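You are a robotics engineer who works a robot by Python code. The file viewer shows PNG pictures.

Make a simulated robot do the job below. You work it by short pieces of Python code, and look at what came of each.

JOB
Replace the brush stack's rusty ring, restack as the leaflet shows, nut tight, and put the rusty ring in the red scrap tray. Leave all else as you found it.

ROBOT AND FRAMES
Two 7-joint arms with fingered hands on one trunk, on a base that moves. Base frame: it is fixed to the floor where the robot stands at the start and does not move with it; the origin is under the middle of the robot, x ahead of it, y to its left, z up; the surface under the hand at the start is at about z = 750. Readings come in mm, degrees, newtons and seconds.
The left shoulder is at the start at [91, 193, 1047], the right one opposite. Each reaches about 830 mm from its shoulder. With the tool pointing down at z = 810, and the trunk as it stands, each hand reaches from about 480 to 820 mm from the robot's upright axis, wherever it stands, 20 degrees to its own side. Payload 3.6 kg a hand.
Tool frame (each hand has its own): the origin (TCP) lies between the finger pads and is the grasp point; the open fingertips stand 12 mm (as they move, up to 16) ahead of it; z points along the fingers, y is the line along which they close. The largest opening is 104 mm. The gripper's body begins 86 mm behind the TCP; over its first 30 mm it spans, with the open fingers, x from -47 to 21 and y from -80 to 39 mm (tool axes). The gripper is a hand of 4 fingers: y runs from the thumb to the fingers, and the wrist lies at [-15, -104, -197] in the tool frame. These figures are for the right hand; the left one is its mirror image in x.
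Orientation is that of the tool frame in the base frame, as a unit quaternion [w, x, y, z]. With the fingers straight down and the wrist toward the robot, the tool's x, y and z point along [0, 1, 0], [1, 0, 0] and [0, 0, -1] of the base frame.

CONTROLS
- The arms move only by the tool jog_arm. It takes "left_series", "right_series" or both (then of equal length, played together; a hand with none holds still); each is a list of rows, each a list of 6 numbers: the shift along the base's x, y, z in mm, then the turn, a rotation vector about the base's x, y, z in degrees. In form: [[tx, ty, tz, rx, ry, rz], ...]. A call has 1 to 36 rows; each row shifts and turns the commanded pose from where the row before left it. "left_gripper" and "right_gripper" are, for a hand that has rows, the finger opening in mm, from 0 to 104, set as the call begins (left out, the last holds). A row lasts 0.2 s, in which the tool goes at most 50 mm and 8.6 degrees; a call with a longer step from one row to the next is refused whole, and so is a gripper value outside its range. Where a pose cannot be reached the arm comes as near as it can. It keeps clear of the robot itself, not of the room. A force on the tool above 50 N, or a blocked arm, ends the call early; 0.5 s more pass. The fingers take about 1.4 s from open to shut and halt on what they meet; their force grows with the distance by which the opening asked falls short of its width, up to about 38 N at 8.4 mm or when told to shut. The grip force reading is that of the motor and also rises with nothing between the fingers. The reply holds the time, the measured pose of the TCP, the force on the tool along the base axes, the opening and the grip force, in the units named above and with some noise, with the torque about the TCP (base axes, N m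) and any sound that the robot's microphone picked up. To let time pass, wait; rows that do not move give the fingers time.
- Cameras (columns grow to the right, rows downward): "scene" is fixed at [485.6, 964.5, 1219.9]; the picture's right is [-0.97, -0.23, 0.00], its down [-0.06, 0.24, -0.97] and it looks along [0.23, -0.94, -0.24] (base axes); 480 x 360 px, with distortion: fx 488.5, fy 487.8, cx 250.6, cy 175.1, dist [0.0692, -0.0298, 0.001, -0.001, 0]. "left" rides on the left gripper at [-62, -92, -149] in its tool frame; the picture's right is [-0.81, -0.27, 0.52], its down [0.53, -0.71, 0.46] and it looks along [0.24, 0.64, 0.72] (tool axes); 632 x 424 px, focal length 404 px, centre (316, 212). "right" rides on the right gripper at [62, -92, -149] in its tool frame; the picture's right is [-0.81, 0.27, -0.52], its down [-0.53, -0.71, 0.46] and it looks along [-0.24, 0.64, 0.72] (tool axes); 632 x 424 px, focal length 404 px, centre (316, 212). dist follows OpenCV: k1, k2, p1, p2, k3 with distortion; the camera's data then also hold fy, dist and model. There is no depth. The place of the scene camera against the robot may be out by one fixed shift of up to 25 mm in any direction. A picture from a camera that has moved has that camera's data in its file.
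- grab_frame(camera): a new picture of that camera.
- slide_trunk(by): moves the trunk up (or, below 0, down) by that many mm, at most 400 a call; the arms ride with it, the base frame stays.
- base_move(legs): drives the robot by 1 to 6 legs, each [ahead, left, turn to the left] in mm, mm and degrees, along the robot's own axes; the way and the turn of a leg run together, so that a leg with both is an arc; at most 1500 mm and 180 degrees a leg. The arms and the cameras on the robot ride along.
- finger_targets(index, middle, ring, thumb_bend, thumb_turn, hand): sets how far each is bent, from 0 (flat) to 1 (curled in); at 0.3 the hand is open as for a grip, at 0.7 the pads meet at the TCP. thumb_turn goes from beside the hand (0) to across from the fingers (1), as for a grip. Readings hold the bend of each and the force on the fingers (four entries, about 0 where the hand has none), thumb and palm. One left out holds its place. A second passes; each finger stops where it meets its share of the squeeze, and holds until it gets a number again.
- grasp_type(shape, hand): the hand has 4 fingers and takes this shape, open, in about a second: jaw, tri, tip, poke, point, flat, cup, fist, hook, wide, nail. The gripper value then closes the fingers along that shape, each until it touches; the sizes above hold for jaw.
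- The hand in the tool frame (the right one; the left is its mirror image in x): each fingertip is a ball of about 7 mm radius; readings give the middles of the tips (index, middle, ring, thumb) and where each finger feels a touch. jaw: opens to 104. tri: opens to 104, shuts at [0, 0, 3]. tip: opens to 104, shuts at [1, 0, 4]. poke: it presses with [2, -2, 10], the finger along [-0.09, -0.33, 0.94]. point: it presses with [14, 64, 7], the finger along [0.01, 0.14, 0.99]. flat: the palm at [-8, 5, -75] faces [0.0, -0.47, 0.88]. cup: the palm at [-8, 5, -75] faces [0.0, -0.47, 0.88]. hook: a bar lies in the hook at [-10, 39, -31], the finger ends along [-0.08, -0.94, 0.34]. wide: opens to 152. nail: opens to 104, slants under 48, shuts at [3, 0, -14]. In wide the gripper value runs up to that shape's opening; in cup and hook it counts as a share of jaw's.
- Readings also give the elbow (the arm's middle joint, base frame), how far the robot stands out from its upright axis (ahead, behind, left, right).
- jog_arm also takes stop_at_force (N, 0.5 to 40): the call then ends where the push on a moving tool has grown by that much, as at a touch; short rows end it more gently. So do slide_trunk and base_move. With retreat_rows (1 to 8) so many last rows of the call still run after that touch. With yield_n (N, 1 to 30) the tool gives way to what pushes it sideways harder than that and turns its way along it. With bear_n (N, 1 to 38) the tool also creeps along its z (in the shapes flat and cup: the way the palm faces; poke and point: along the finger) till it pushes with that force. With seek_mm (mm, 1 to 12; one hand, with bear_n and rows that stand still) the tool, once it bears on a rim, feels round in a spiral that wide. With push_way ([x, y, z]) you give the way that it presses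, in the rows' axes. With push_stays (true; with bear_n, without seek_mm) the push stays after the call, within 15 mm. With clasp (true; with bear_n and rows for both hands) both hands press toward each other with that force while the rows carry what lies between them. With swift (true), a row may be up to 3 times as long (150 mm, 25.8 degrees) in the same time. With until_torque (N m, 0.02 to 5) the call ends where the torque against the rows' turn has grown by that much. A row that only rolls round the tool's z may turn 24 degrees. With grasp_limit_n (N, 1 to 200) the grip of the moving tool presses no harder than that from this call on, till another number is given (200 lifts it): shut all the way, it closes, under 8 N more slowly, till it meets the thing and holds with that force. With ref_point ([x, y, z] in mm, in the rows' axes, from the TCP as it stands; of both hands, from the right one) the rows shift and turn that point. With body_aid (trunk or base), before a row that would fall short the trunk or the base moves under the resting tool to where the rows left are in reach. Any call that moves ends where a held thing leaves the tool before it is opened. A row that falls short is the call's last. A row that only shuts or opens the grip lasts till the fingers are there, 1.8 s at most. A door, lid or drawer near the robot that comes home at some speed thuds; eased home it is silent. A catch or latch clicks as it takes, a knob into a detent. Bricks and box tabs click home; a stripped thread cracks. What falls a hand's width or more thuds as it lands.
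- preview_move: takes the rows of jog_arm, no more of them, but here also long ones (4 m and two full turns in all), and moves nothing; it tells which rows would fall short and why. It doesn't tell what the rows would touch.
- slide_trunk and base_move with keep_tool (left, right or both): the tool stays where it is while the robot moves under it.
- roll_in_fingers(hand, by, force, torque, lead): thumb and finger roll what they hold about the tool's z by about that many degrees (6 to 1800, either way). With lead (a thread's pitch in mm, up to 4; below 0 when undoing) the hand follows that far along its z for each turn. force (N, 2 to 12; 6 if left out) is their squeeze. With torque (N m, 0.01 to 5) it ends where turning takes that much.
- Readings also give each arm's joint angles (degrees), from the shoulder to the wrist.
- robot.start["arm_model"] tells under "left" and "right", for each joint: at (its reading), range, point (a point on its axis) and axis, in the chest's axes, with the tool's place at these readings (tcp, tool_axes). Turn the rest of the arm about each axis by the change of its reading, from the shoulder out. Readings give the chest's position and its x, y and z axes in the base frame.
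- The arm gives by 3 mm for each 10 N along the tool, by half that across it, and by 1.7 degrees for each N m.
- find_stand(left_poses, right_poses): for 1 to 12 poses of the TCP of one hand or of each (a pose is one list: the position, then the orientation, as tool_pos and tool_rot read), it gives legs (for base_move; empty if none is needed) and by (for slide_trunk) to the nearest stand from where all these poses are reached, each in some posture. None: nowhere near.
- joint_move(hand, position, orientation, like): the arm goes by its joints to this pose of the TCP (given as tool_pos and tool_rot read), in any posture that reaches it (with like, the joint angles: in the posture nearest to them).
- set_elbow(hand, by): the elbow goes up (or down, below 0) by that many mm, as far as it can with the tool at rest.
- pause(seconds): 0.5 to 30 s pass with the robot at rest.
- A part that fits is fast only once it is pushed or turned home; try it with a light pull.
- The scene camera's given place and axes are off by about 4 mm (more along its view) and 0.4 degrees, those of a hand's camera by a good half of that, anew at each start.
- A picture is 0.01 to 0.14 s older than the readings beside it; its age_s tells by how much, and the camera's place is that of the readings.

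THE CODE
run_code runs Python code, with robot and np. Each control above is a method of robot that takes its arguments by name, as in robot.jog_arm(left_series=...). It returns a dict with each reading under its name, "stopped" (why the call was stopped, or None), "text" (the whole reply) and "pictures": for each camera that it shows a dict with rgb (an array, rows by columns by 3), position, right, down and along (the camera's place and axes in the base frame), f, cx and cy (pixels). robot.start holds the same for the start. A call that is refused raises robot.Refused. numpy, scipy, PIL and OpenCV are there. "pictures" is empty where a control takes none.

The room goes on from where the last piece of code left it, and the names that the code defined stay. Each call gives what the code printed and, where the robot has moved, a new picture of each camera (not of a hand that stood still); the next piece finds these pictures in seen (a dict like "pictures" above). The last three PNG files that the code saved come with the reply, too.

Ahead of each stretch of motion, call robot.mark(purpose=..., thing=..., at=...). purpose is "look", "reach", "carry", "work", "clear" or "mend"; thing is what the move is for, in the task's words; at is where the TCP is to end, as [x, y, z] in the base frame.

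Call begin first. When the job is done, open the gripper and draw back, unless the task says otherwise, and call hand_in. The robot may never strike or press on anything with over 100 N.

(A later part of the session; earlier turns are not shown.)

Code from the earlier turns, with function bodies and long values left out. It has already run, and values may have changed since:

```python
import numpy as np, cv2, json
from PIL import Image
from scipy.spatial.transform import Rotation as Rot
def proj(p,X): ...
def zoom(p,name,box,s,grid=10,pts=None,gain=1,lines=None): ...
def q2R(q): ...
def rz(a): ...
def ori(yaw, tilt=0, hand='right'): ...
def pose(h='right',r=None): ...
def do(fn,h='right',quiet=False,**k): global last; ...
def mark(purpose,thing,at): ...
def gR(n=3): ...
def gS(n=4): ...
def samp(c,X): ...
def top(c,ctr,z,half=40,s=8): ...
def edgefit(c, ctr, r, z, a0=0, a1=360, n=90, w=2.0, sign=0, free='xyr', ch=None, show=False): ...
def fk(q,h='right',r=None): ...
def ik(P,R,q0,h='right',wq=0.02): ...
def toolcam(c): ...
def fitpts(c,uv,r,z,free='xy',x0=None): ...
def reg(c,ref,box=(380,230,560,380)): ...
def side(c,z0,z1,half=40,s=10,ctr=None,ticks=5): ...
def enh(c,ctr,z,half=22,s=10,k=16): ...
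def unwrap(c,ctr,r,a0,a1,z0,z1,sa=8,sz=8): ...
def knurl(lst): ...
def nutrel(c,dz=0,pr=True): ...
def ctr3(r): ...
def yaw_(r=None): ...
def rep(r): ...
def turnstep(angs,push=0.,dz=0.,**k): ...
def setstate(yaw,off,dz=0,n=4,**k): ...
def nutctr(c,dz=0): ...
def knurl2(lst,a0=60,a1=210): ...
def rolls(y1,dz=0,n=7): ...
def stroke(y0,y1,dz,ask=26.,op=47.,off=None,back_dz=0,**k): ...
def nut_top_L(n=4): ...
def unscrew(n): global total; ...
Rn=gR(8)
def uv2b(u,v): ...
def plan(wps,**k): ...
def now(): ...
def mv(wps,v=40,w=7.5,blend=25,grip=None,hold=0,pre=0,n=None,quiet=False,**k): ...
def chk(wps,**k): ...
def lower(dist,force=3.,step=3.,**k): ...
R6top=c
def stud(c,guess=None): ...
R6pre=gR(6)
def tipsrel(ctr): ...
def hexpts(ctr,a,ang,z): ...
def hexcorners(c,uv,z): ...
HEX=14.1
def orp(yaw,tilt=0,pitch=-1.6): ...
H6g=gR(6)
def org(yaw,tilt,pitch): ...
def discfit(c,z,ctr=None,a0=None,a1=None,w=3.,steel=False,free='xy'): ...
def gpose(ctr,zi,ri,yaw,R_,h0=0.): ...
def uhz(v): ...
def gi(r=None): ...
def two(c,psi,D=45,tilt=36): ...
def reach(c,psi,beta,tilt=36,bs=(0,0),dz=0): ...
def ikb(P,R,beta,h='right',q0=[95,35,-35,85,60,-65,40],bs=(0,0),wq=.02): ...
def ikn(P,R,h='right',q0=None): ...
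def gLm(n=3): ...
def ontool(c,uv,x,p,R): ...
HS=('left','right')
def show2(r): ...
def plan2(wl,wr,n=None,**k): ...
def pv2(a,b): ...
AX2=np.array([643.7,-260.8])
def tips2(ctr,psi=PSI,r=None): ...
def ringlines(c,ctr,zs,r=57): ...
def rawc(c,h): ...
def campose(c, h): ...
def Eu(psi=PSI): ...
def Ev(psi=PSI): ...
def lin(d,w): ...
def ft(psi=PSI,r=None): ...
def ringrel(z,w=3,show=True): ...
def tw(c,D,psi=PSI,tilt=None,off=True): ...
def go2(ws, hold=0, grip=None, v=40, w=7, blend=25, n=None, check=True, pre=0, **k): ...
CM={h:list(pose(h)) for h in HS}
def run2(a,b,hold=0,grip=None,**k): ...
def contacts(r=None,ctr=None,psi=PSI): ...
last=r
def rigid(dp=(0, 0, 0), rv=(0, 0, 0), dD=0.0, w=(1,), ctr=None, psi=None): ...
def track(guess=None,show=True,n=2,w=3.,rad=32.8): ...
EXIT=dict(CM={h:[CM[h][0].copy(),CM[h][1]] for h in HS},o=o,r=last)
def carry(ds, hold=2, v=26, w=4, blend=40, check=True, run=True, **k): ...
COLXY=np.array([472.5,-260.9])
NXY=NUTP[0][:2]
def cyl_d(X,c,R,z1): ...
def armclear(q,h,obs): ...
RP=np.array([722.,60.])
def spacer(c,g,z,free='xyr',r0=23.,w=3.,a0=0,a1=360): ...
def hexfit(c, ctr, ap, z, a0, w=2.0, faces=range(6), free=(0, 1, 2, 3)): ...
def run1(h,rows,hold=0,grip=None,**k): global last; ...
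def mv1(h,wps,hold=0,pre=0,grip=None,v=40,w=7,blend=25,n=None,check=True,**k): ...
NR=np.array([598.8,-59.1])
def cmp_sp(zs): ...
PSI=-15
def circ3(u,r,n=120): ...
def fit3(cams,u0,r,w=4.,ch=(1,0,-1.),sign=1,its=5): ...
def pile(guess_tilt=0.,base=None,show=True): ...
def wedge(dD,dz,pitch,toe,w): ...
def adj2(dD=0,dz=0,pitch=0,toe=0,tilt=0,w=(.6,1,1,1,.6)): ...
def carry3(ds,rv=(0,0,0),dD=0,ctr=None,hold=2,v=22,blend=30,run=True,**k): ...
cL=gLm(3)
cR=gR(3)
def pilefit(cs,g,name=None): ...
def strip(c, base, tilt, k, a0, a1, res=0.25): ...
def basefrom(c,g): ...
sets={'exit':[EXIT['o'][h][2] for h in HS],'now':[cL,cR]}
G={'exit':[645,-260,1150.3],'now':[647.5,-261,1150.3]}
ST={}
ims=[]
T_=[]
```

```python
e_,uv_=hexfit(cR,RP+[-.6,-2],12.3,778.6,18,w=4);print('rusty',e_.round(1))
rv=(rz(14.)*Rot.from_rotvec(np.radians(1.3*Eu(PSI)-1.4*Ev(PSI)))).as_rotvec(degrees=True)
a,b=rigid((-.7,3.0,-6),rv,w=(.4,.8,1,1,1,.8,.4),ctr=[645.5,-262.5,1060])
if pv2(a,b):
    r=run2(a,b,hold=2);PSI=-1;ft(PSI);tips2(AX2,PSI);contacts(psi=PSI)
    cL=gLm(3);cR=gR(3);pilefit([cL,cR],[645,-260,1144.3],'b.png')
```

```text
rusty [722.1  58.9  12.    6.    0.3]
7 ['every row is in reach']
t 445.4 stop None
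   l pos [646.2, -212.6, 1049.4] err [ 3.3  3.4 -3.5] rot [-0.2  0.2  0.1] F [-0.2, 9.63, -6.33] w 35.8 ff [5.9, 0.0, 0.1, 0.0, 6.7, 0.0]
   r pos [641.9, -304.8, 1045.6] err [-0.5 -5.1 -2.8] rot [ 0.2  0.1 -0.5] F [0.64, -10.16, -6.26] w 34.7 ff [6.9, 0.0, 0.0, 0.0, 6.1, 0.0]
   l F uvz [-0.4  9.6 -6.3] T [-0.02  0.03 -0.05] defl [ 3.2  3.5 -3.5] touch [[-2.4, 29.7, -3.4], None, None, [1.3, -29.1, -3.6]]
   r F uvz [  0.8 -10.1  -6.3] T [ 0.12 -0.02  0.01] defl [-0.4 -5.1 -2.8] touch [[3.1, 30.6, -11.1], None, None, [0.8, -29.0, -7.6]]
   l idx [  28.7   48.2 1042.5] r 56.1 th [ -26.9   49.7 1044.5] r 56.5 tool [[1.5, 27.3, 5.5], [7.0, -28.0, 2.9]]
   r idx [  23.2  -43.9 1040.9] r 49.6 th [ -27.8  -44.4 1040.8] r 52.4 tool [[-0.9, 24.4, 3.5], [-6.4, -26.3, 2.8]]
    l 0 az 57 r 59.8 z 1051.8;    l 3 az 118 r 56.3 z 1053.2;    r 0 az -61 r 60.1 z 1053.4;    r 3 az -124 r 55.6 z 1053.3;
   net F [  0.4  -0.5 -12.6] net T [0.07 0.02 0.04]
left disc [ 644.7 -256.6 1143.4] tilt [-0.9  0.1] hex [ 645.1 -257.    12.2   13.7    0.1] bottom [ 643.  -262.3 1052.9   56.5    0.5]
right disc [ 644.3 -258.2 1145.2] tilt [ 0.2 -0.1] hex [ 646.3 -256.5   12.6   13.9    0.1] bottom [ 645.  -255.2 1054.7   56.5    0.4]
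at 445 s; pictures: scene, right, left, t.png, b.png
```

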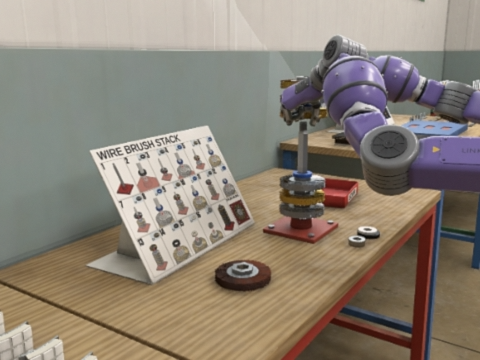

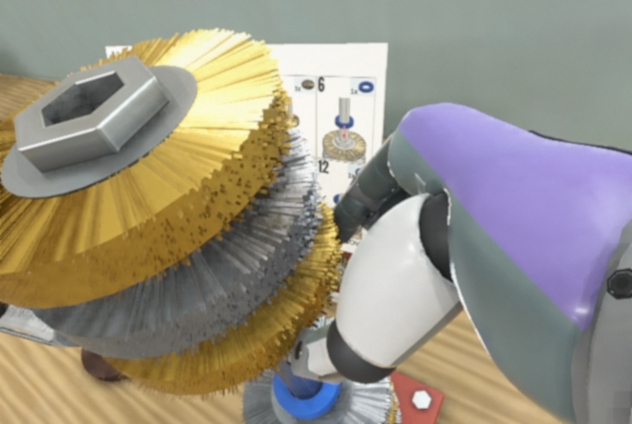

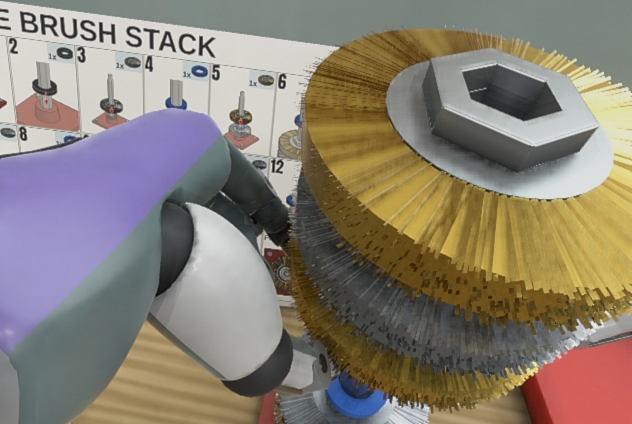

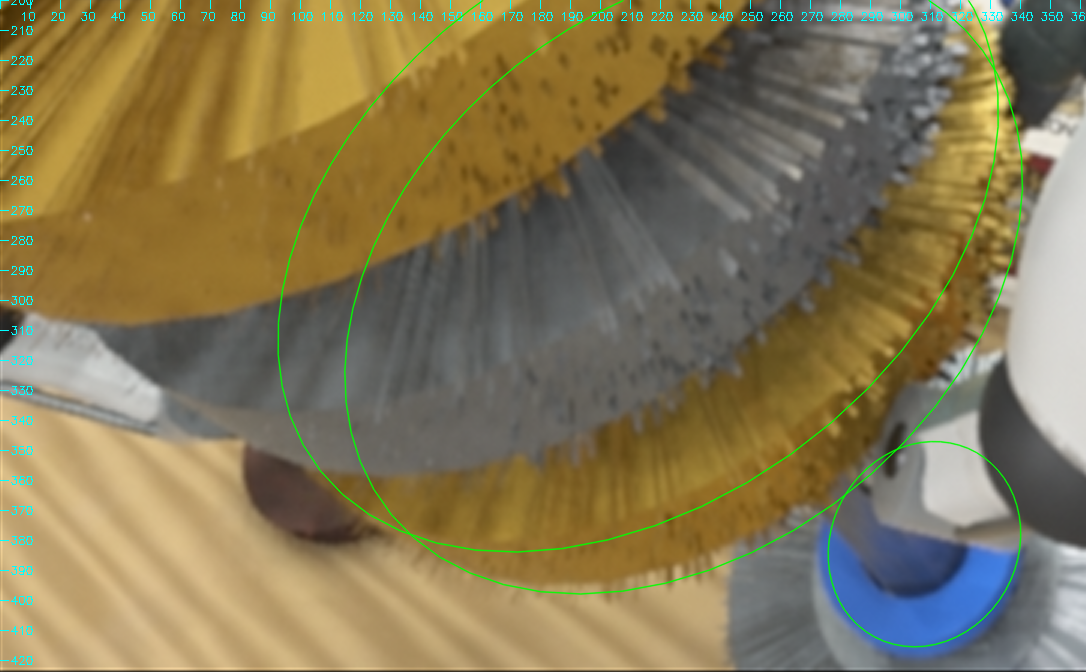

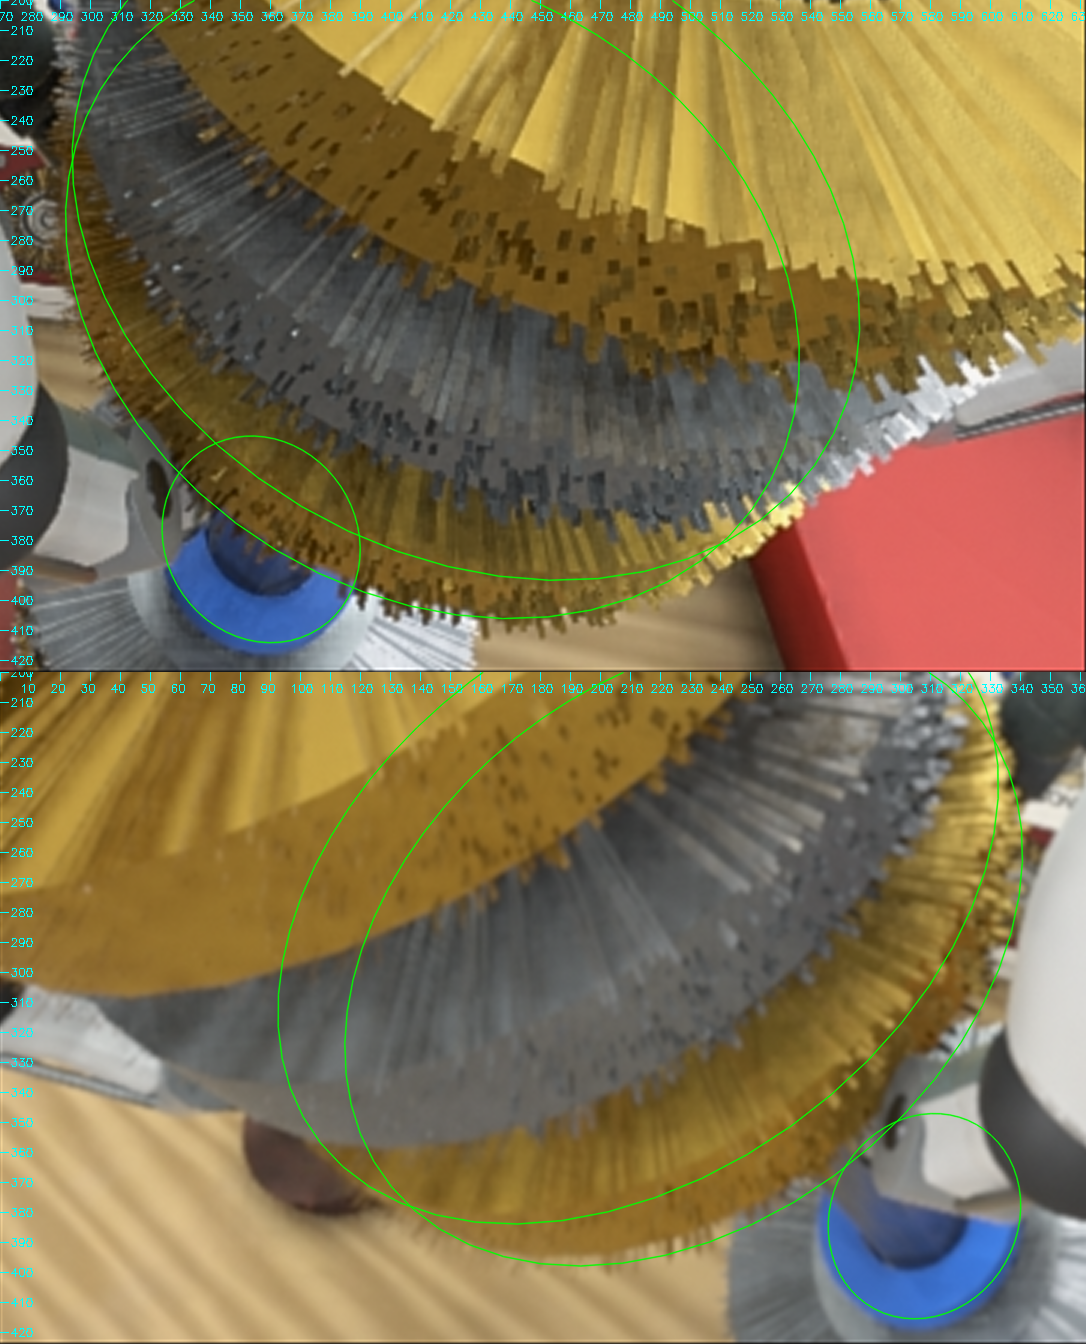

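```python
c=sets['now'][1]
T_=[np.clip(top(c,[722,58.5],778.6,half=32,s=8),0,255).astype(np.uint8)]
for c_ in (cL,cR): T_.append(np.clip(top(c_,[644.6,-259.5],908.2,half=32,s=8),0,255).astype(np.uint8))
Image.fromarray(np.hstack(T_)).save('a.png')
def pol(c,ctr,z,a0,a1,r0=40,r1=54,res=.25):
    th=np.radians(np.arange(a0,a1,res));rr=np.arange(r0,r1,.5)
    X=np.stack([ctr[0]+rr[:,None]*np.cos(th),ctr[1]+rr[:,None]*np.sin(th),z-(rr[:,None]-33)*.1+0*th],-1);return samp(c,X)
rows_=[]
for nm,c_,ct,z_ in (('R6 ref',R6top,[643.5,-260.8],998.7),('R6 H6g',H6g,[643.4,-260],998.7),('new Rn',Rn,NR,770.3),('new L',cL,[644,-258.5],890),('new R',cR,[643,-259],890),('rusty exit L',EXIT['o']['left'][2],[644.6,-258.5],890),('rusty table',c,[722,58.5],770.3)):
    im=pol(c_,ct,z_,0,360).mean(2);im=im-cv2.GaussianBlur(im,(0,0),16);im=np.clip(128+im*5,0,255).astype(np.uint8);im=np.ascontiguousarray(np.repeat(cv2.resize(im,None,fx=1,fy=3)[...,None],3,2));cv2.putText(im,nm,(3,14),0,.5,(0,255,0),1);rows_.append(im)
Image.fromarray(np.vstack(rows_)).save('b.png')
cS=gS(10);zoom(cS,'c.png',(285,118,320,185),16)
```

```text
at 445 s; pictures: a.png, b.png, c.png
```

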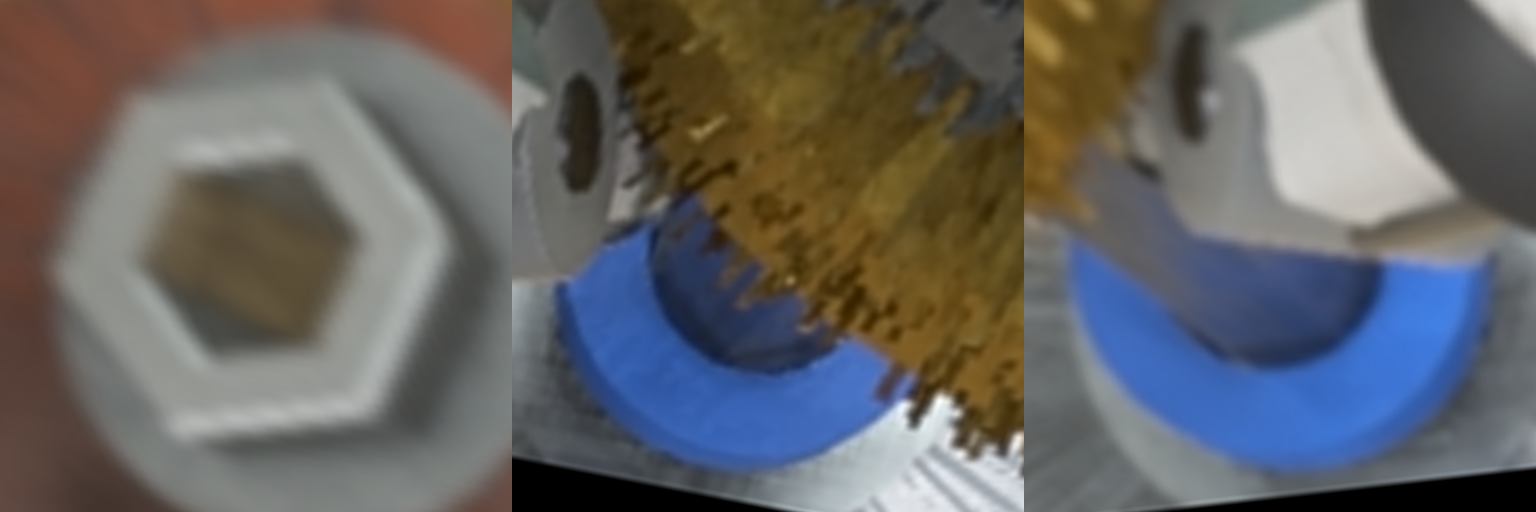

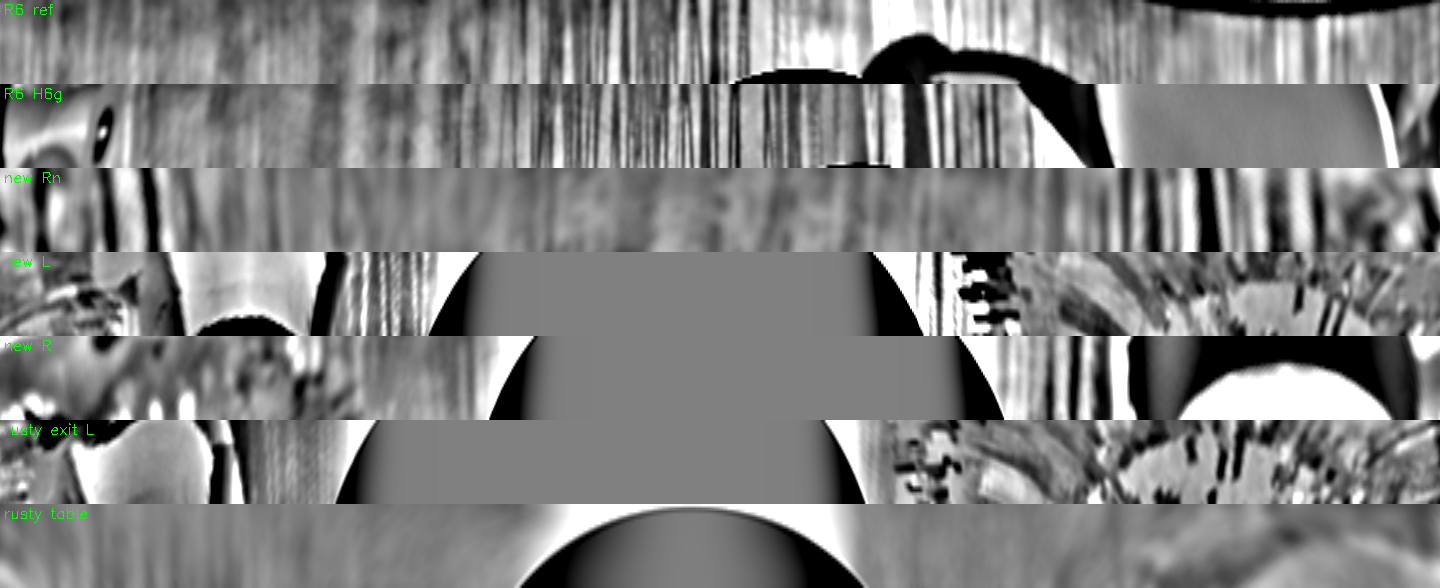

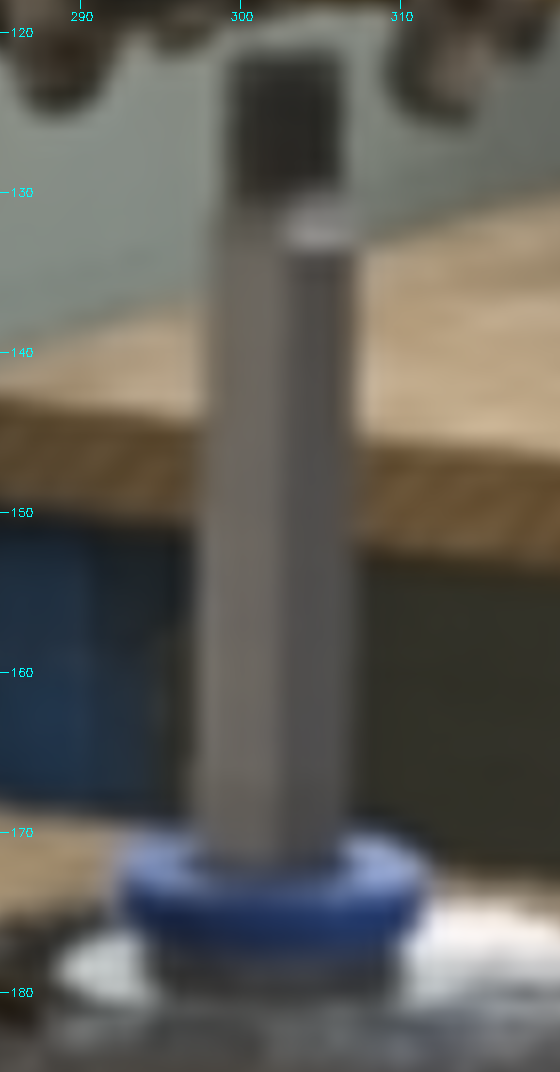

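```python
mark('carry','upper three rings',CM['right'][0]+[0,0,-146])
r=carry([((-.7,-1.8,-8),0,5),((-.7,-1.8,-27),0,5)],hold=2,blend=3);F,T_=contacts(psi=PSI);uu=pile([0],np.r_[AX2,1027])
if F[2]<-10.5 and r['stopped'] is None:
    r=carry([((0,0,-22),0,4)],hold=2);ft(PSI);F,T_=contacts(psi=PSI);uu=pile([0],np.r_[AX2,1005])
```

```text
8 ['every row is in reach']
t 447.6 stop None
   l pos [645.1, -213.7, 1023.0] err [ 2.9  4.1 -2.9] rot [-0.2  0.2  0.1] F [-0.98, 10.31, -6.31] w 35.8 ff [5.3, 0.1, 0.1, 0.1, 6.9, 0.0]
   r pos [641.4, -304.7, 1018.0] err [-0.3 -3.2 -3.4] rot [ 0.1  0.2 -0.5] F [0.96, -10.24, -6.51] w 35.0 ff [7.5, 0.0, 0.0, 0.0, 5.5, 0.0]
    l 0 az 58 r 57.0 z 1026.5;    l 3 az 119 r 55.9 z 1027.9;    r 0 az -62 r 59.8 z 1026.3;    r 3 az -124 r 56.4 z 1025.1;
   net F [ -0.    0.1 -12.8] net T [-0.    0.02  0.03]
   disc [ 643.3 -259.9 1116.8] tilt uv [-0.4 -0.1] 0.08
   disc [ 644.  -261.6 1117.3] tilt uv [0.7 0.2] 0.09
8 ['every row is in reach']
t 449.6 stop None
   l pos [644.6, -215.0, 1001.5] err [ 2.4  2.8 -2.4] rot [-0.   0.2  0.1] F [-0.19, 10.39, -6.16] w 35.9 ff [5.7, 0.0, 0.0, 0.1, 6.9, 0.0]
   r pos [641.3, -306.0, 998.7] err [-0.4 -4.5 -0.7] rot [ 0.2  0.4 -0.5] F [1.1, -10.36, -6.05] w 34.6 ff [7.5, 0.0, 0.0, 0.1, 5.4, 0.1]
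   l F uvz [-0.4 10.4 -6.2] T [-0.09  0.04 -0.05] defl [ 2.3  2.8 -2.4] touch [[-3.1, 30.6, -4.4], None, None, [1.2, -29.1, -4.2]]
   r F uvz [  1.3 -10.3  -6. ] T [ 0.14  0.   -0.03] defl [-0.3 -4.5 -0.7] touch [[2.9, 29.8, -10.9], None, None, [0.0, -29.3, -8.2]]
    l 0 az 57 r 57.5 z 1005.0;    l 3 az 121 r 55.2 z 1005.8;    r 0 az -63 r 60.4 z 1006.1;    r 3 az -123 r 57.9 z 1006.4;
   net F [  0.9   0.  -12.2] net T [0.04 0.03 0.01]
   disc [ 645.1 -259.2 1095.4] tilt uv [-0.3  0.4] 0.09
   disc [ 645.3 -261.5 1095.4] tilt uv [0.6 0.4] 0.05
at 450 s; pictures: scene, right, left
```

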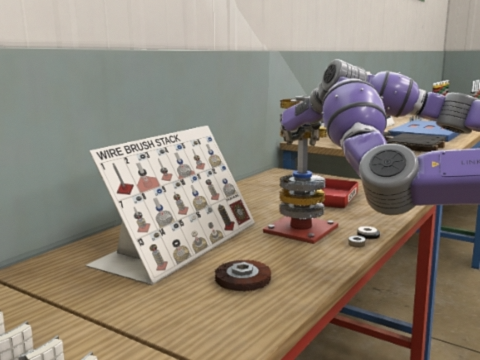

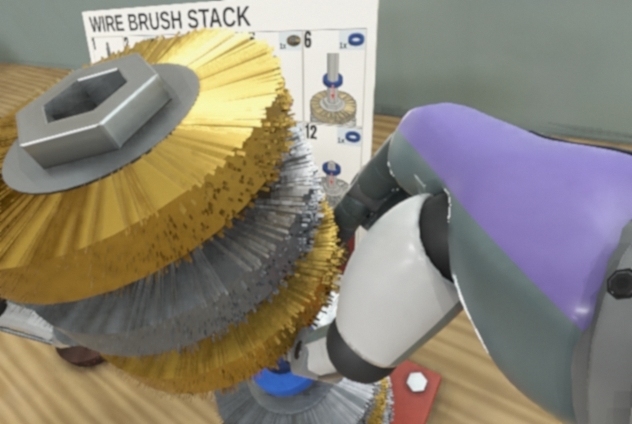

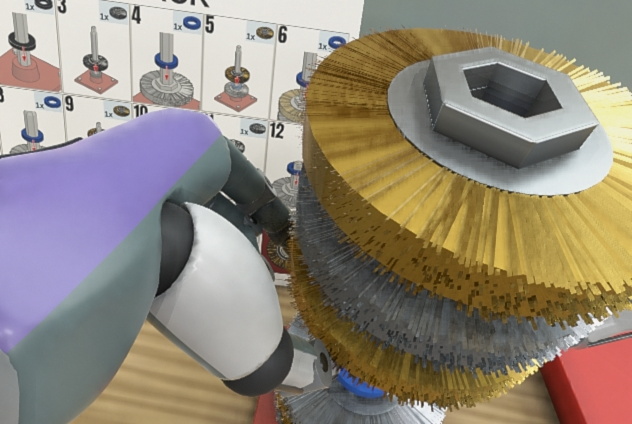

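```python
zb=1005.
for dz,v_ in ((-16,4.5),(-24,5),(-34,6)):
    r=carry([((0,0,dz),0,v_)],hold=2,check=False);zb+=dz;F,T_=contacts(psi=PSI);uu=pile([0],np.r_[AX2,zb])
    zt=(uu[0][2]+uu[1][2])/2
    if F[2]>-8 or abs(zt-90.5-zb)>3.5 or r['stopped']: print('check');break
```

```text
t 451.3 stop None
   l pos [644.8, -214.4, 983.6] err [ 2.6  3.4 -4.3] rot [-0.2  0.2  0.1] F [0.36, 10.19, -5.98] w 36.1 ff [5.9, 0.1, 0.0, 0.0, 6.6, 0.1]
   r pos [642.2, -305.7, 982.0] err [ 0.5 -4.2 -1.4] rot [ 0.2  0.4 -0.5] F [0.66, -10.4, -6.26] w 35.3 ff [7.4, 0.0, 0.0, 0.1, 6.1, 0.1]
    l 0 az 57 r 57.5 z 986.4;    l 3 az 121 r 55.3 z 988.3;    r 0 az -62 r 61.2 z 989.0;    r 3 az -124 r 57.0 z 988.8;
   net F [  1.   -0.2 -12.2] net T [ 0.07 -0.01 -0.02]
   disc [ 645.1 -258.1 1080.4] tilt uv [-0.5  0.5] 0.1
   disc [ 644.7 -260.7 1078.5] tilt uv [0.6 0.3] 0.07
t 453.2 stop None
   l pos [644.7, -214.0, 961.7] err [ 2.5  3.8 -2.2] rot [-0.1  0.2  0.1] F [0.6, 9.31, -6.05] w 36.1 ff [5.2, 0.0, 0.0, 0.0, 6.3, 0.1]
   r pos [643.1, -304.4, 957.8] err [ 1.4 -2.9 -1.6] rot [ 0.1  0.2 -0.3] F [1.62, -9.19, -5.61] w 34.7 ff [7.1, 0.0, 0.0, 0.0, 5.2, 0.0]
    l 0 az 58 r 57.7 z 966.5;    l 3 az 120 r 56.2 z 966.9;    r 0 az -61 r 59.2 z 965.9;    r 3 az -122 r 55.0 z 965.3;
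   net F [  2.2   0.2 -11.7] net T [-0.01  0.04 -0.05]
   disc [ 643.8 -259.3 1055.6] tilt uv [-0.2  0.4] 0.08
   disc [ 643.2 -259.6 1055.6] tilt uv [0.7 0.3] 0.06
t 455.3 stop None
   l pos [644.2, -214.6, 926.0] err [ 2.   3.2 -3.9] rot [0.2 0.3 0.2] F [0.79, 8.88, -5.52] w 36.1 ff [5.0, 0.1, 0.0, 0.0, 6.2, 0.1]
   r pos [643.1, -305.2, 924.0] err [ 1.4 -3.7 -1.4] rot [ 0.1  0.3 -0.5] F [1.37, -8.72, -5.8] w 34.7 ff [6.8, 0.1, 0.0, 0.0, 5.0, 0.1]
    l 0 az 58 r 56.6 z 930.5;    l 3 az 120 r 56.5 z 931.0;    r 0 az -61 r 60.3 z 932.8;    r 3 az -123 r 56.0 z 932.1;
   net F [  2.2   0.2 -11.3] net T [ 0.04  0.   -0.04]
   disc [ 644.1 -259.3 1022.3] tilt uv [-0.2  0.3] 0.07
   disc [ 645.  -261.1 1022.4] tilt uv [ 0.8 -0. ] 0.07
at 455 s; pictures: scene, right, left
```

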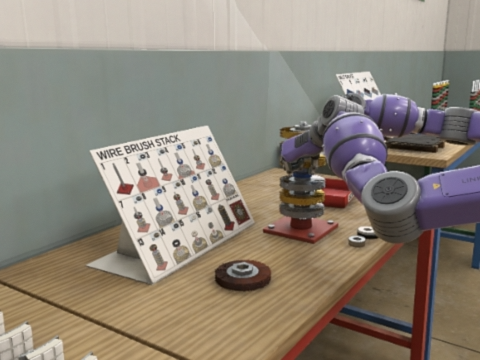

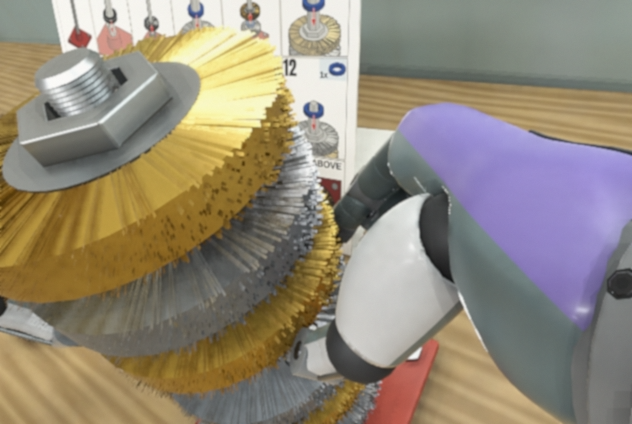

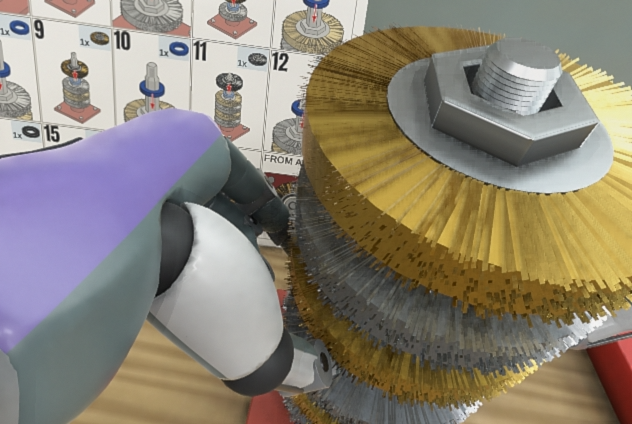

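```python
a1,b1=rigid((.6,0,-21),w=(.6,1,1.2,1,.7,.4));a2,b2=rigid((0,0,-4),dD=-12,w=(.7,1,1,1,1))
r=run2(a1+a2,b1+b2,hold=1);ft(PSI);tips2(AX2,PSI);F,T_=contacts(psi=PSI);uu=pile([0],np.r_[AX2,909])
```

```text
t 458.2 stop None
   l pos [643.3, -204.6, 904.7] err [ 0.4  1.2 -0.8] rot [-0.1  0.2  0.1] F [-0.5, 3.2, -5.9] w 33.3 ff [0.0, 0.1, 0.1, 0.0, 0.1, 0.1]
   r pos [641.6, -312.6, 900.6] err [-0.6  0.9  0.9] rot [ 0.1 -0.  -0.1] F [-1.2, -4.0, -1.3] w 37.1 ff [4.8, 0.0, 0.0, 0.0, 0.3, 0.0]
   l F uvz [-0.6  3.2 -5.9] T [ 0.    0.   -0.01] defl [ 0.4  1.2 -0.8] touch None
   r F uvz [-1.1 -4.  -1.3] T [ 0.05 -0.09  0.02] defl [-0.6  0.9  0.9] touch [[-3.9, 22.4, 10.0], None, None, [-7.8, -28.0, 11.2]]
   l idx [ 21.9  56.1 899.9] r 60.2 th [-26.6  54.1 902.9] r 60.3 tool [[0.5, 23.4, 3.9], [2.0, -25.2, 2.6]]
   r idx [ 22.  -50.6 898.3] r 55.2 th [-27.2 -50.9 899.4] r 57.7 tool [[1.3, 23.2, 2.6], [-2.6, -25.9, 1.4]]
    r 0 az -68 r 53.0 z 889.5;    r 3 az -123 r 55.8 z 889.1;
   net F [-1.7 -0.8 -7.2] net T [-0.21 -0.1  -0.02]
   disc [ 644.1 -257.8  998.1] tilt uv [-1.1 -0.1] 0.05
   disc [ 645.9 -260.5  998.1] tilt uv [-0.5 -0.5] 0.06
at 458 s; pictures: scene, right, left
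```

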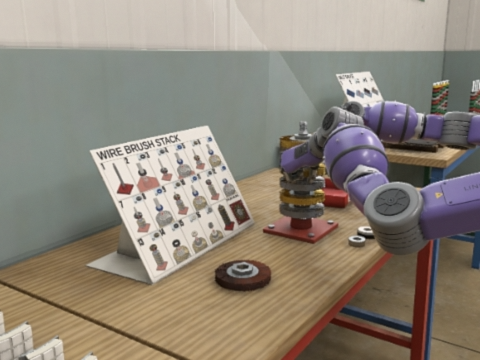

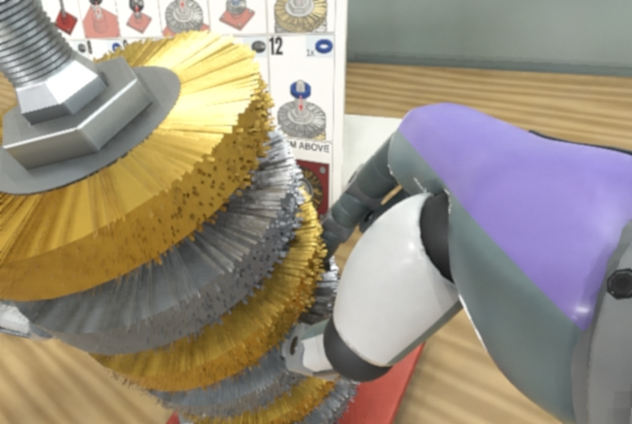

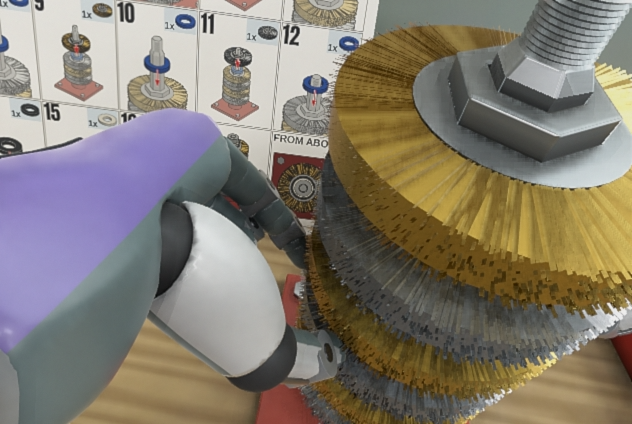

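```python
e=Ev(PSI);pl,Rl0=CM['left'];pr,Rr0=CM['right']
LOBS=(np.array([514.7,51.3,1030.]),q2R([0.324,0.888,0.327,-0.002]))
RC_=ori(-14,0)
wl=[(pl+16*e+[0,0,3],Rl0,9,4),(pl+55*e+[-5,0,20],Rl0,24,20),LOBS+(40,)]
wr=[(pr-16*e+[0,0,4],Rr0,9,4),(pr-50*e+[-10,0,15],Rr0,24,20),(np.array([510,-335,880.]),ori(-10,18),36,40),(np.array([470,-260,835.]),RC_,30)]
a,b=plan2(wl,wr,w=7)
mark('clear','upper three rings',wr[1][0]);mark('reach','black collar with the washer',[472,-260,762])
if pv2(a,b):
    r=run2(a,b,hold=0,grip=70)
    r=do('grasp_type',shape='tri',hand='right')
    cR=gR(4);cL=nut_top_L(3)
    q=proj(cR,np.r_[COLXY,765])[0];print(q);zoom(cR,'a.png',(int(q[0]-90),int(q[1]-80),int(q[0]+90),min(int(q[1]+80),424)),5)
    Image.fromarray(np.clip(cL['rgb'],0,255).astype(np.uint8)).resize((1264,848),Image.LANCZOS).save('b.png');print(last['right_fingertips'],last['right_elbow'])
```

```text
15 ['every row is in reach']
t 461.7 stop None
   l pos [514.9, 51.3, 1030.0] err [0.2 0.  0. ] rot [ 0.  -0.1  0.4] F [0.2, -0.5, 1.1] w 69.7 ff [0.1, 0.0, 0.1, 0.0, 0.0, 0.0]
   r pos [468.7, -259.0, 835.4] err [-1.3  1.   0.4] rot [ 0.2 -0.   0. ] F [0.3, 0.0, -0.3] w 73.4 ff [0.0, 0.1, 0.0, 0.1, 0.0, 0.0]
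t 462.6 stop None | pos [468.7, -258.9, 835.4] F [-0.1, -0.2, 0.7] T [0.01, -0.03, -0.01] w 96.5 gf 0.2 ff [0.1, 0.1, 0.0, 0.0, 0.1, 0.0]
[256.606 320.816]
[[8.3, 55.1, 3.4], [-9.3, 56.1, 3.7], [-24.9, -7.3, -55.5], [0.1, -60.2, 1.1]] [193.8, -484.0, 1030.0]
at 463 s; pictures: scene, right, left, a.png, b.png
```

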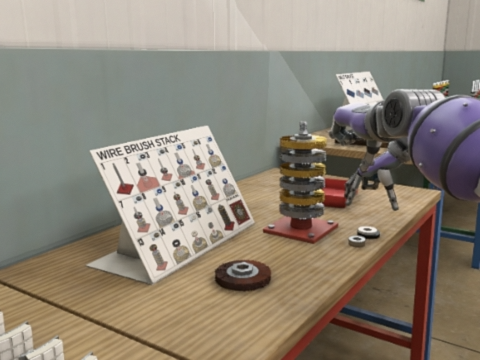

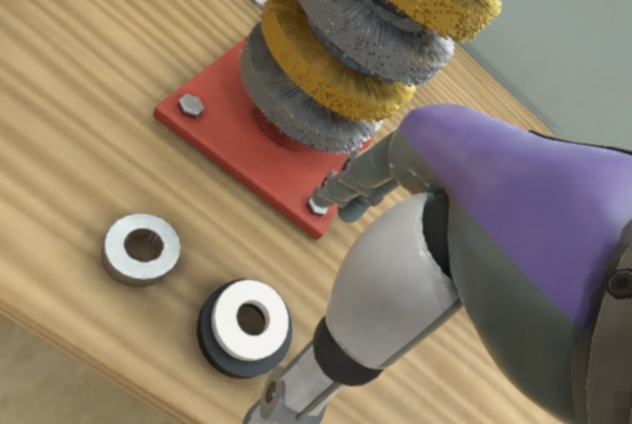

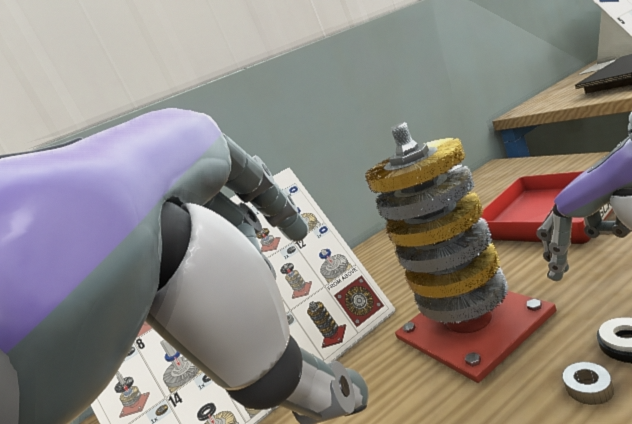

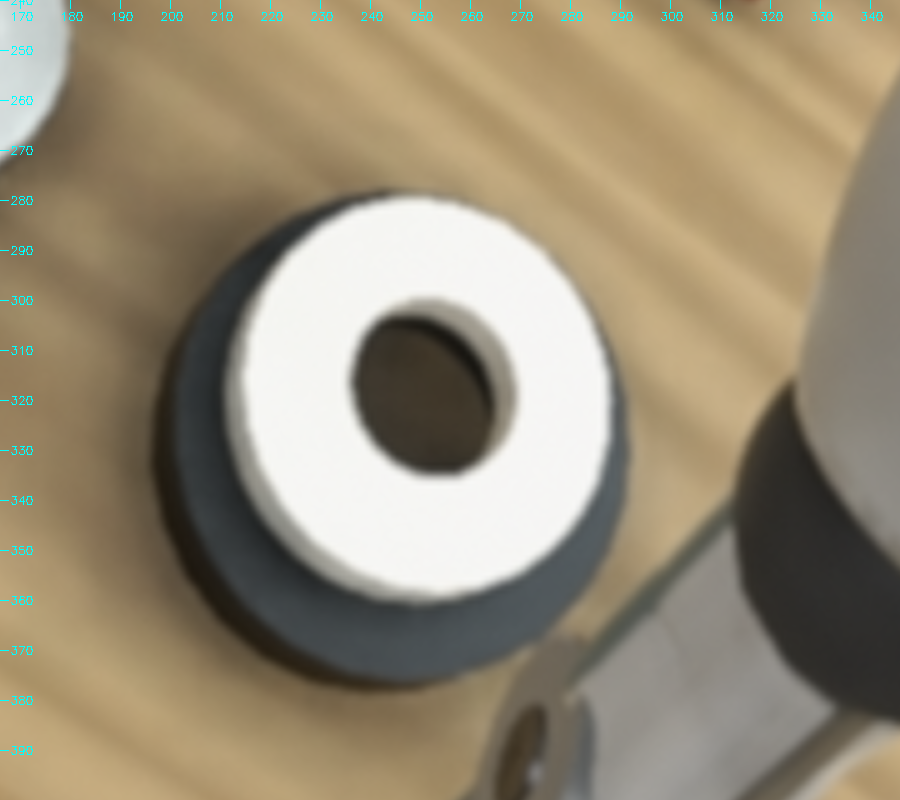

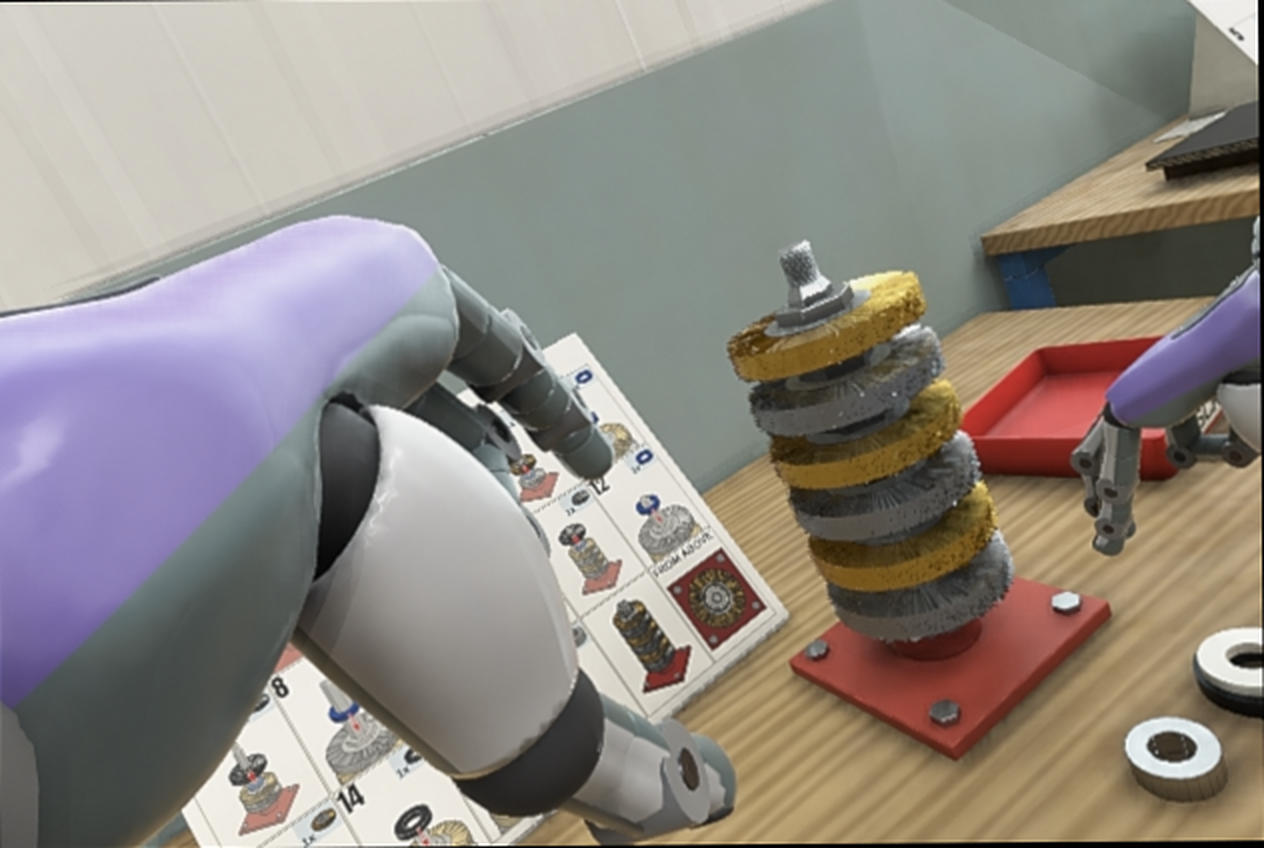

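```python
p,R=campose(cR,'right');print(p.round(1))
ew,uv1=edgefit(cR,[472,-258],23.2,766,w=3,free='xyr',sign=-1);print('washer',ew.round(2))
eb,uv2=edgefit(cR,ew[:2],10.2,766,w=1.5,free='xyr',sign=1,a0=60,a1=260);print('bore',eb.round(2))
ec,uv3=edgefit(cR,[469,-259],28.3,761,w=3,free='xy',sign=1,a0=-120,a1=60);print('collar',ec.round(2))
ec2,uv4=edgefit(cR,ec[:2],28.3,751,w=3,free='xy',sign=1,a0=80,a1=200);print('collar foot',ec2.round(2))
en,uv5=edgefit(cR,NXY,19.7,766,w=3,free='xyr',sign=-1);print('nut',en.round(2))
zoom(cR,'a.png',(90,200,310,390),4.5,pts=np.vstack([uv1,uv2,uv3,uv4,uv5]))
Image.fromarray(np.hstack([side(cR,745,772,half=34,s=12,ctr=ec[:2])])).save('b.png')
```

```text
[ 469.5 -258.9  835.7]
washer [ 473.61 -257.89  766.     23.12    0.17]
bore [ 473.71 -257.95  766.     10.28    0.13]
collar [ 471.45 -258.55  761.     28.3     0.17]
collar foot [ 470.61 -258.11  751.     28.3     0.14]
nut [ 497.47 -187.86  766.     19.48    0.11]
at 463 s; pictures: a.png, b.png
```

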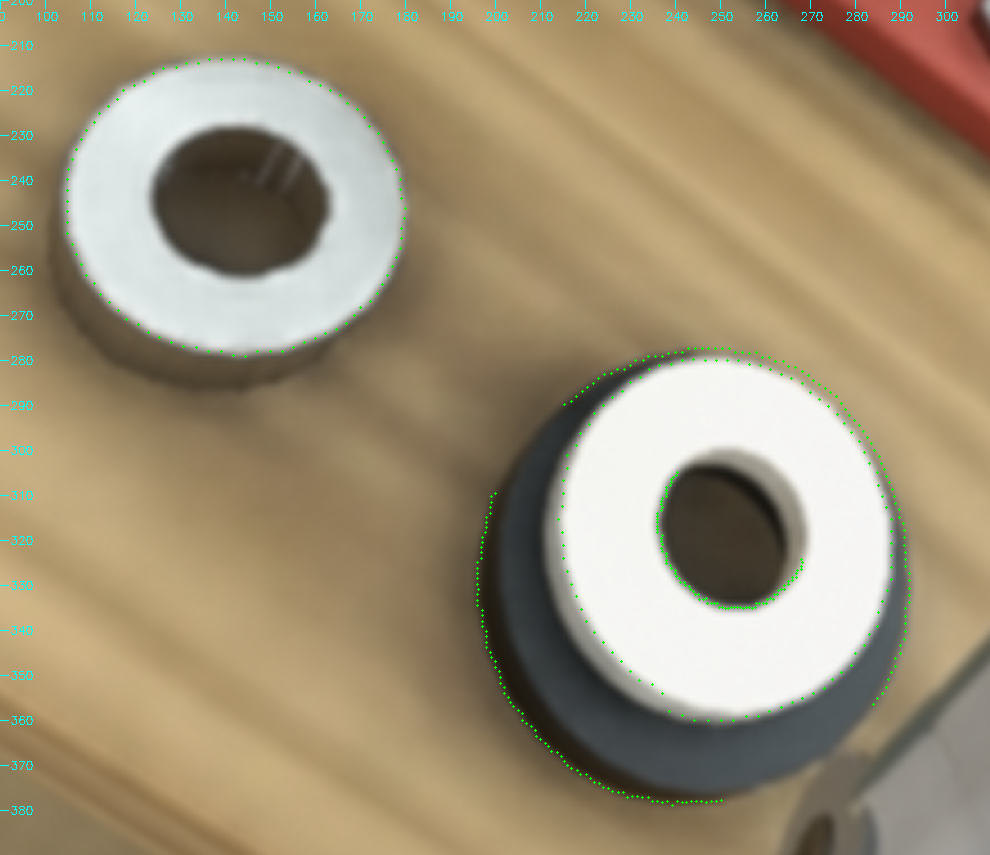

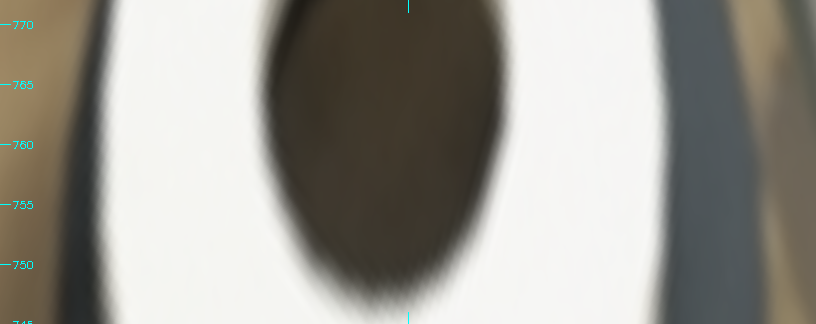

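```python
CC=np.array([471.0,-258.4]);tg=np.r_[CM['right'][0][:2]+(CC-p[:2]),767.]
r=mv1('right',[(tg+[0,0,20],RC_,24),(tg,RC_,10)],grip=70,check=False)
r=run1('right',[[0,0,-2.,0,0,0]]*4,stop_at_force=2.5)
p_,R_=pose();print((p_+R_.apply(np.array(r['right_fingertips'])[[0,1,3]])).round(1),r.get('right_touch'))
cR=gR(3);p,R=campose(cR,'right');ew,uv1=edgefit(cR,ew[:2],23.1,766,w=3,free='xyz',sign=-1);print(ew.round(2),(ew[:3]-p).round(1))
```

```text
t 464.5 stop None
   l pos [514.9, 51.3, 1030.0] err [0.2 0.  0. ] rot [-0.1 -0.   0.1] F [-0.1, -0.3, 0.5] w 69.7 ff [0.0, 0.0, 0.0, 0.0, 0.0, 0.0]
   r pos [470.7, -257.5, 767.5] err [-0.8  2.   0.5] rot [0.1 0.1 0.2] F [1.0, -0.1, 0.0] w 68.9 ff [0.1, 0.1, 0.1, 0.0, 0.0, 0.0]
t 466.1 stop stopped in row 4 (right hand): the force on the tool changed by as much as was asked; the commanded pose now lies on the row's line, as far along as the tool got
   l pos [514.8, 51.3, 1030.0] err [0.1 0.  0. ] rot [-0.1 -0.   0.1] F [-0.1, -0.1, -0.2] w 69.7 ff [0.1, 0.0, 0.0, 0.0, 0.0, 0.0]
   r pos [470.9, -258.6, 762.4] err [-0.6  0.9  3.4] rot [ 0.2 -0.   0.2] F [0.1, -1.1, 0.6] w 68.9 ff [0.0, 0.9, 0.0, 0.0, 0.0, 0.2]
    stopped in row 4 (right hand): the force on the tool changed by as much as was asked; the commanded pose now lies on the row's line, as far along as the tool got
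[[ 513.3 -260.9  758.1]
 [ 509.8 -277.4  758.1]
 [ 429.3 -248.3  759.8]] [None, [-12.5, 42.1, 11.4], None, None]
[ 474.17 -259.78  766.96   23.1     0.08] [ 2.2 -0.2  3.1]
at 466 s; pictures: scene, right
```

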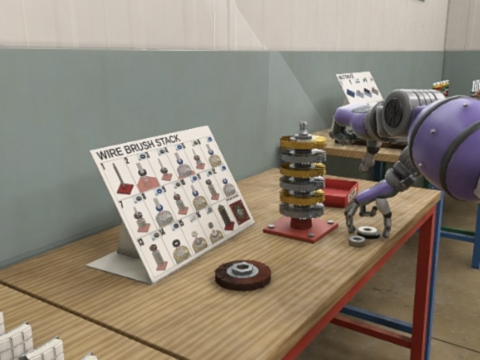

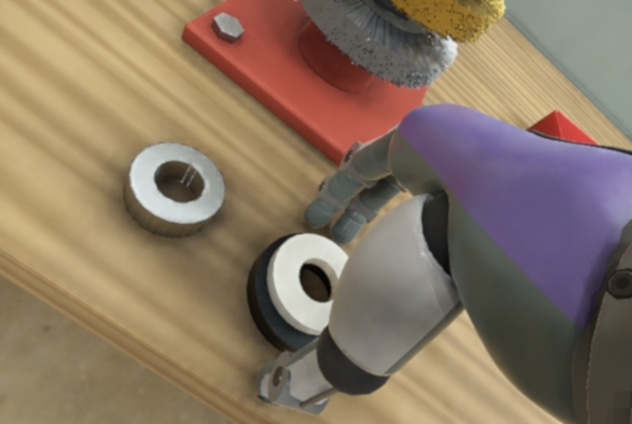

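```python
rv=-.8*Ev(-14)
r=run1('right',[[0,0,-.6,*map(float,rv)],[0.]*6],hold=3,grip=40,grasp_limit_n=7)
def t3(r=None):
    r=r or last;p_,R_=pose('right',r);print('   tips',(p_+R_.apply(np.array(r['right_fingertips'])[[0,1,3]])).round(1).tolist(),'touch',r.get('right_touch'),'gf',r['right_gripper_force'])
t3()
if r['right_grip_width']>50:
    mark('carry','black collar with the washer',CM['right'][0]+[0,0,12])
    r=run1('right',lin([0,0,12],(.5,1,1,.6)),hold=2);t3()
cR=gR(3);p,R=campose(cR,'right');ew,uv1=edgefit(cR,p[:2]+[2.2,0],23.1,p[2]+3.1,w=3,free='xyz',sign=-1);print(ew.round(2),(ew[:3]-p).round(1))
zoom(cR,'a.png',(220,170,400,400),4,pts=uv1)
```

```text
t 467.5 stop None
   l pos [514.7, 51.4, 1030.1] err [0.  0.1 0.1] rot [-0.1 -0.   0.1] F [-0.2, -0.38, -0.29] w 69.7 ff [0.1, 0.0, 0.1, 0.0, 0.0, 0.0]
   r pos [469.6, -258.5, 763.3] err [-1.3  0.1  1.5] rot [-0.1  0.2 -0. ] F [-1.14, 0.05, 2.64] w 50.7 ff [2.8, 3.3, 0.0, 0.0, 8.9, 0.0]
   tips [[502.8, -258.2, 759.9], [499.9, -274.9, 759.5], [436.8, -250.1, 759.7]] touch [[6.5, 27.0, 3.8], [-8.3, 27.2, 2.9], None, [0.8, -31.7, 5.7]] gf 7.2
t 468.8 stop None
   l pos [514.9, 51.3, 1030.0] err [0.2 0.  0. ] rot [-0.1 -0.   0.1] F [-0.43, 0.3, 0.21] w 69.7 ff [0.0, 0.0, 0.1, 0.0, 0.1, 0.0]
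   r pos [469.5, -258.1, 774.0] err [-1.4  0.5  0.2] rot [-0.2  0.2 -0. ] F [0.02, -0.16, -1.62] w 50.1 ff [2.8, 3.4, 0.0, 0.0, 6.4, 0.0]
   tips [[501.4, -256.6, 770.6], [499.8, -274.5, 770.3], [436.7, -249.7, 770.3]] touch [[7.2, 27.2, 4.3], [-7.6, 25.9, 3.7], None, [-1.1, -28.1, 3.1]] gf 7.0
[ 473.73 -259.21  777.49   23.1     0.07] [1.6 0.4 3.5]
at 469 s; pictures: scene, right, a.png
```

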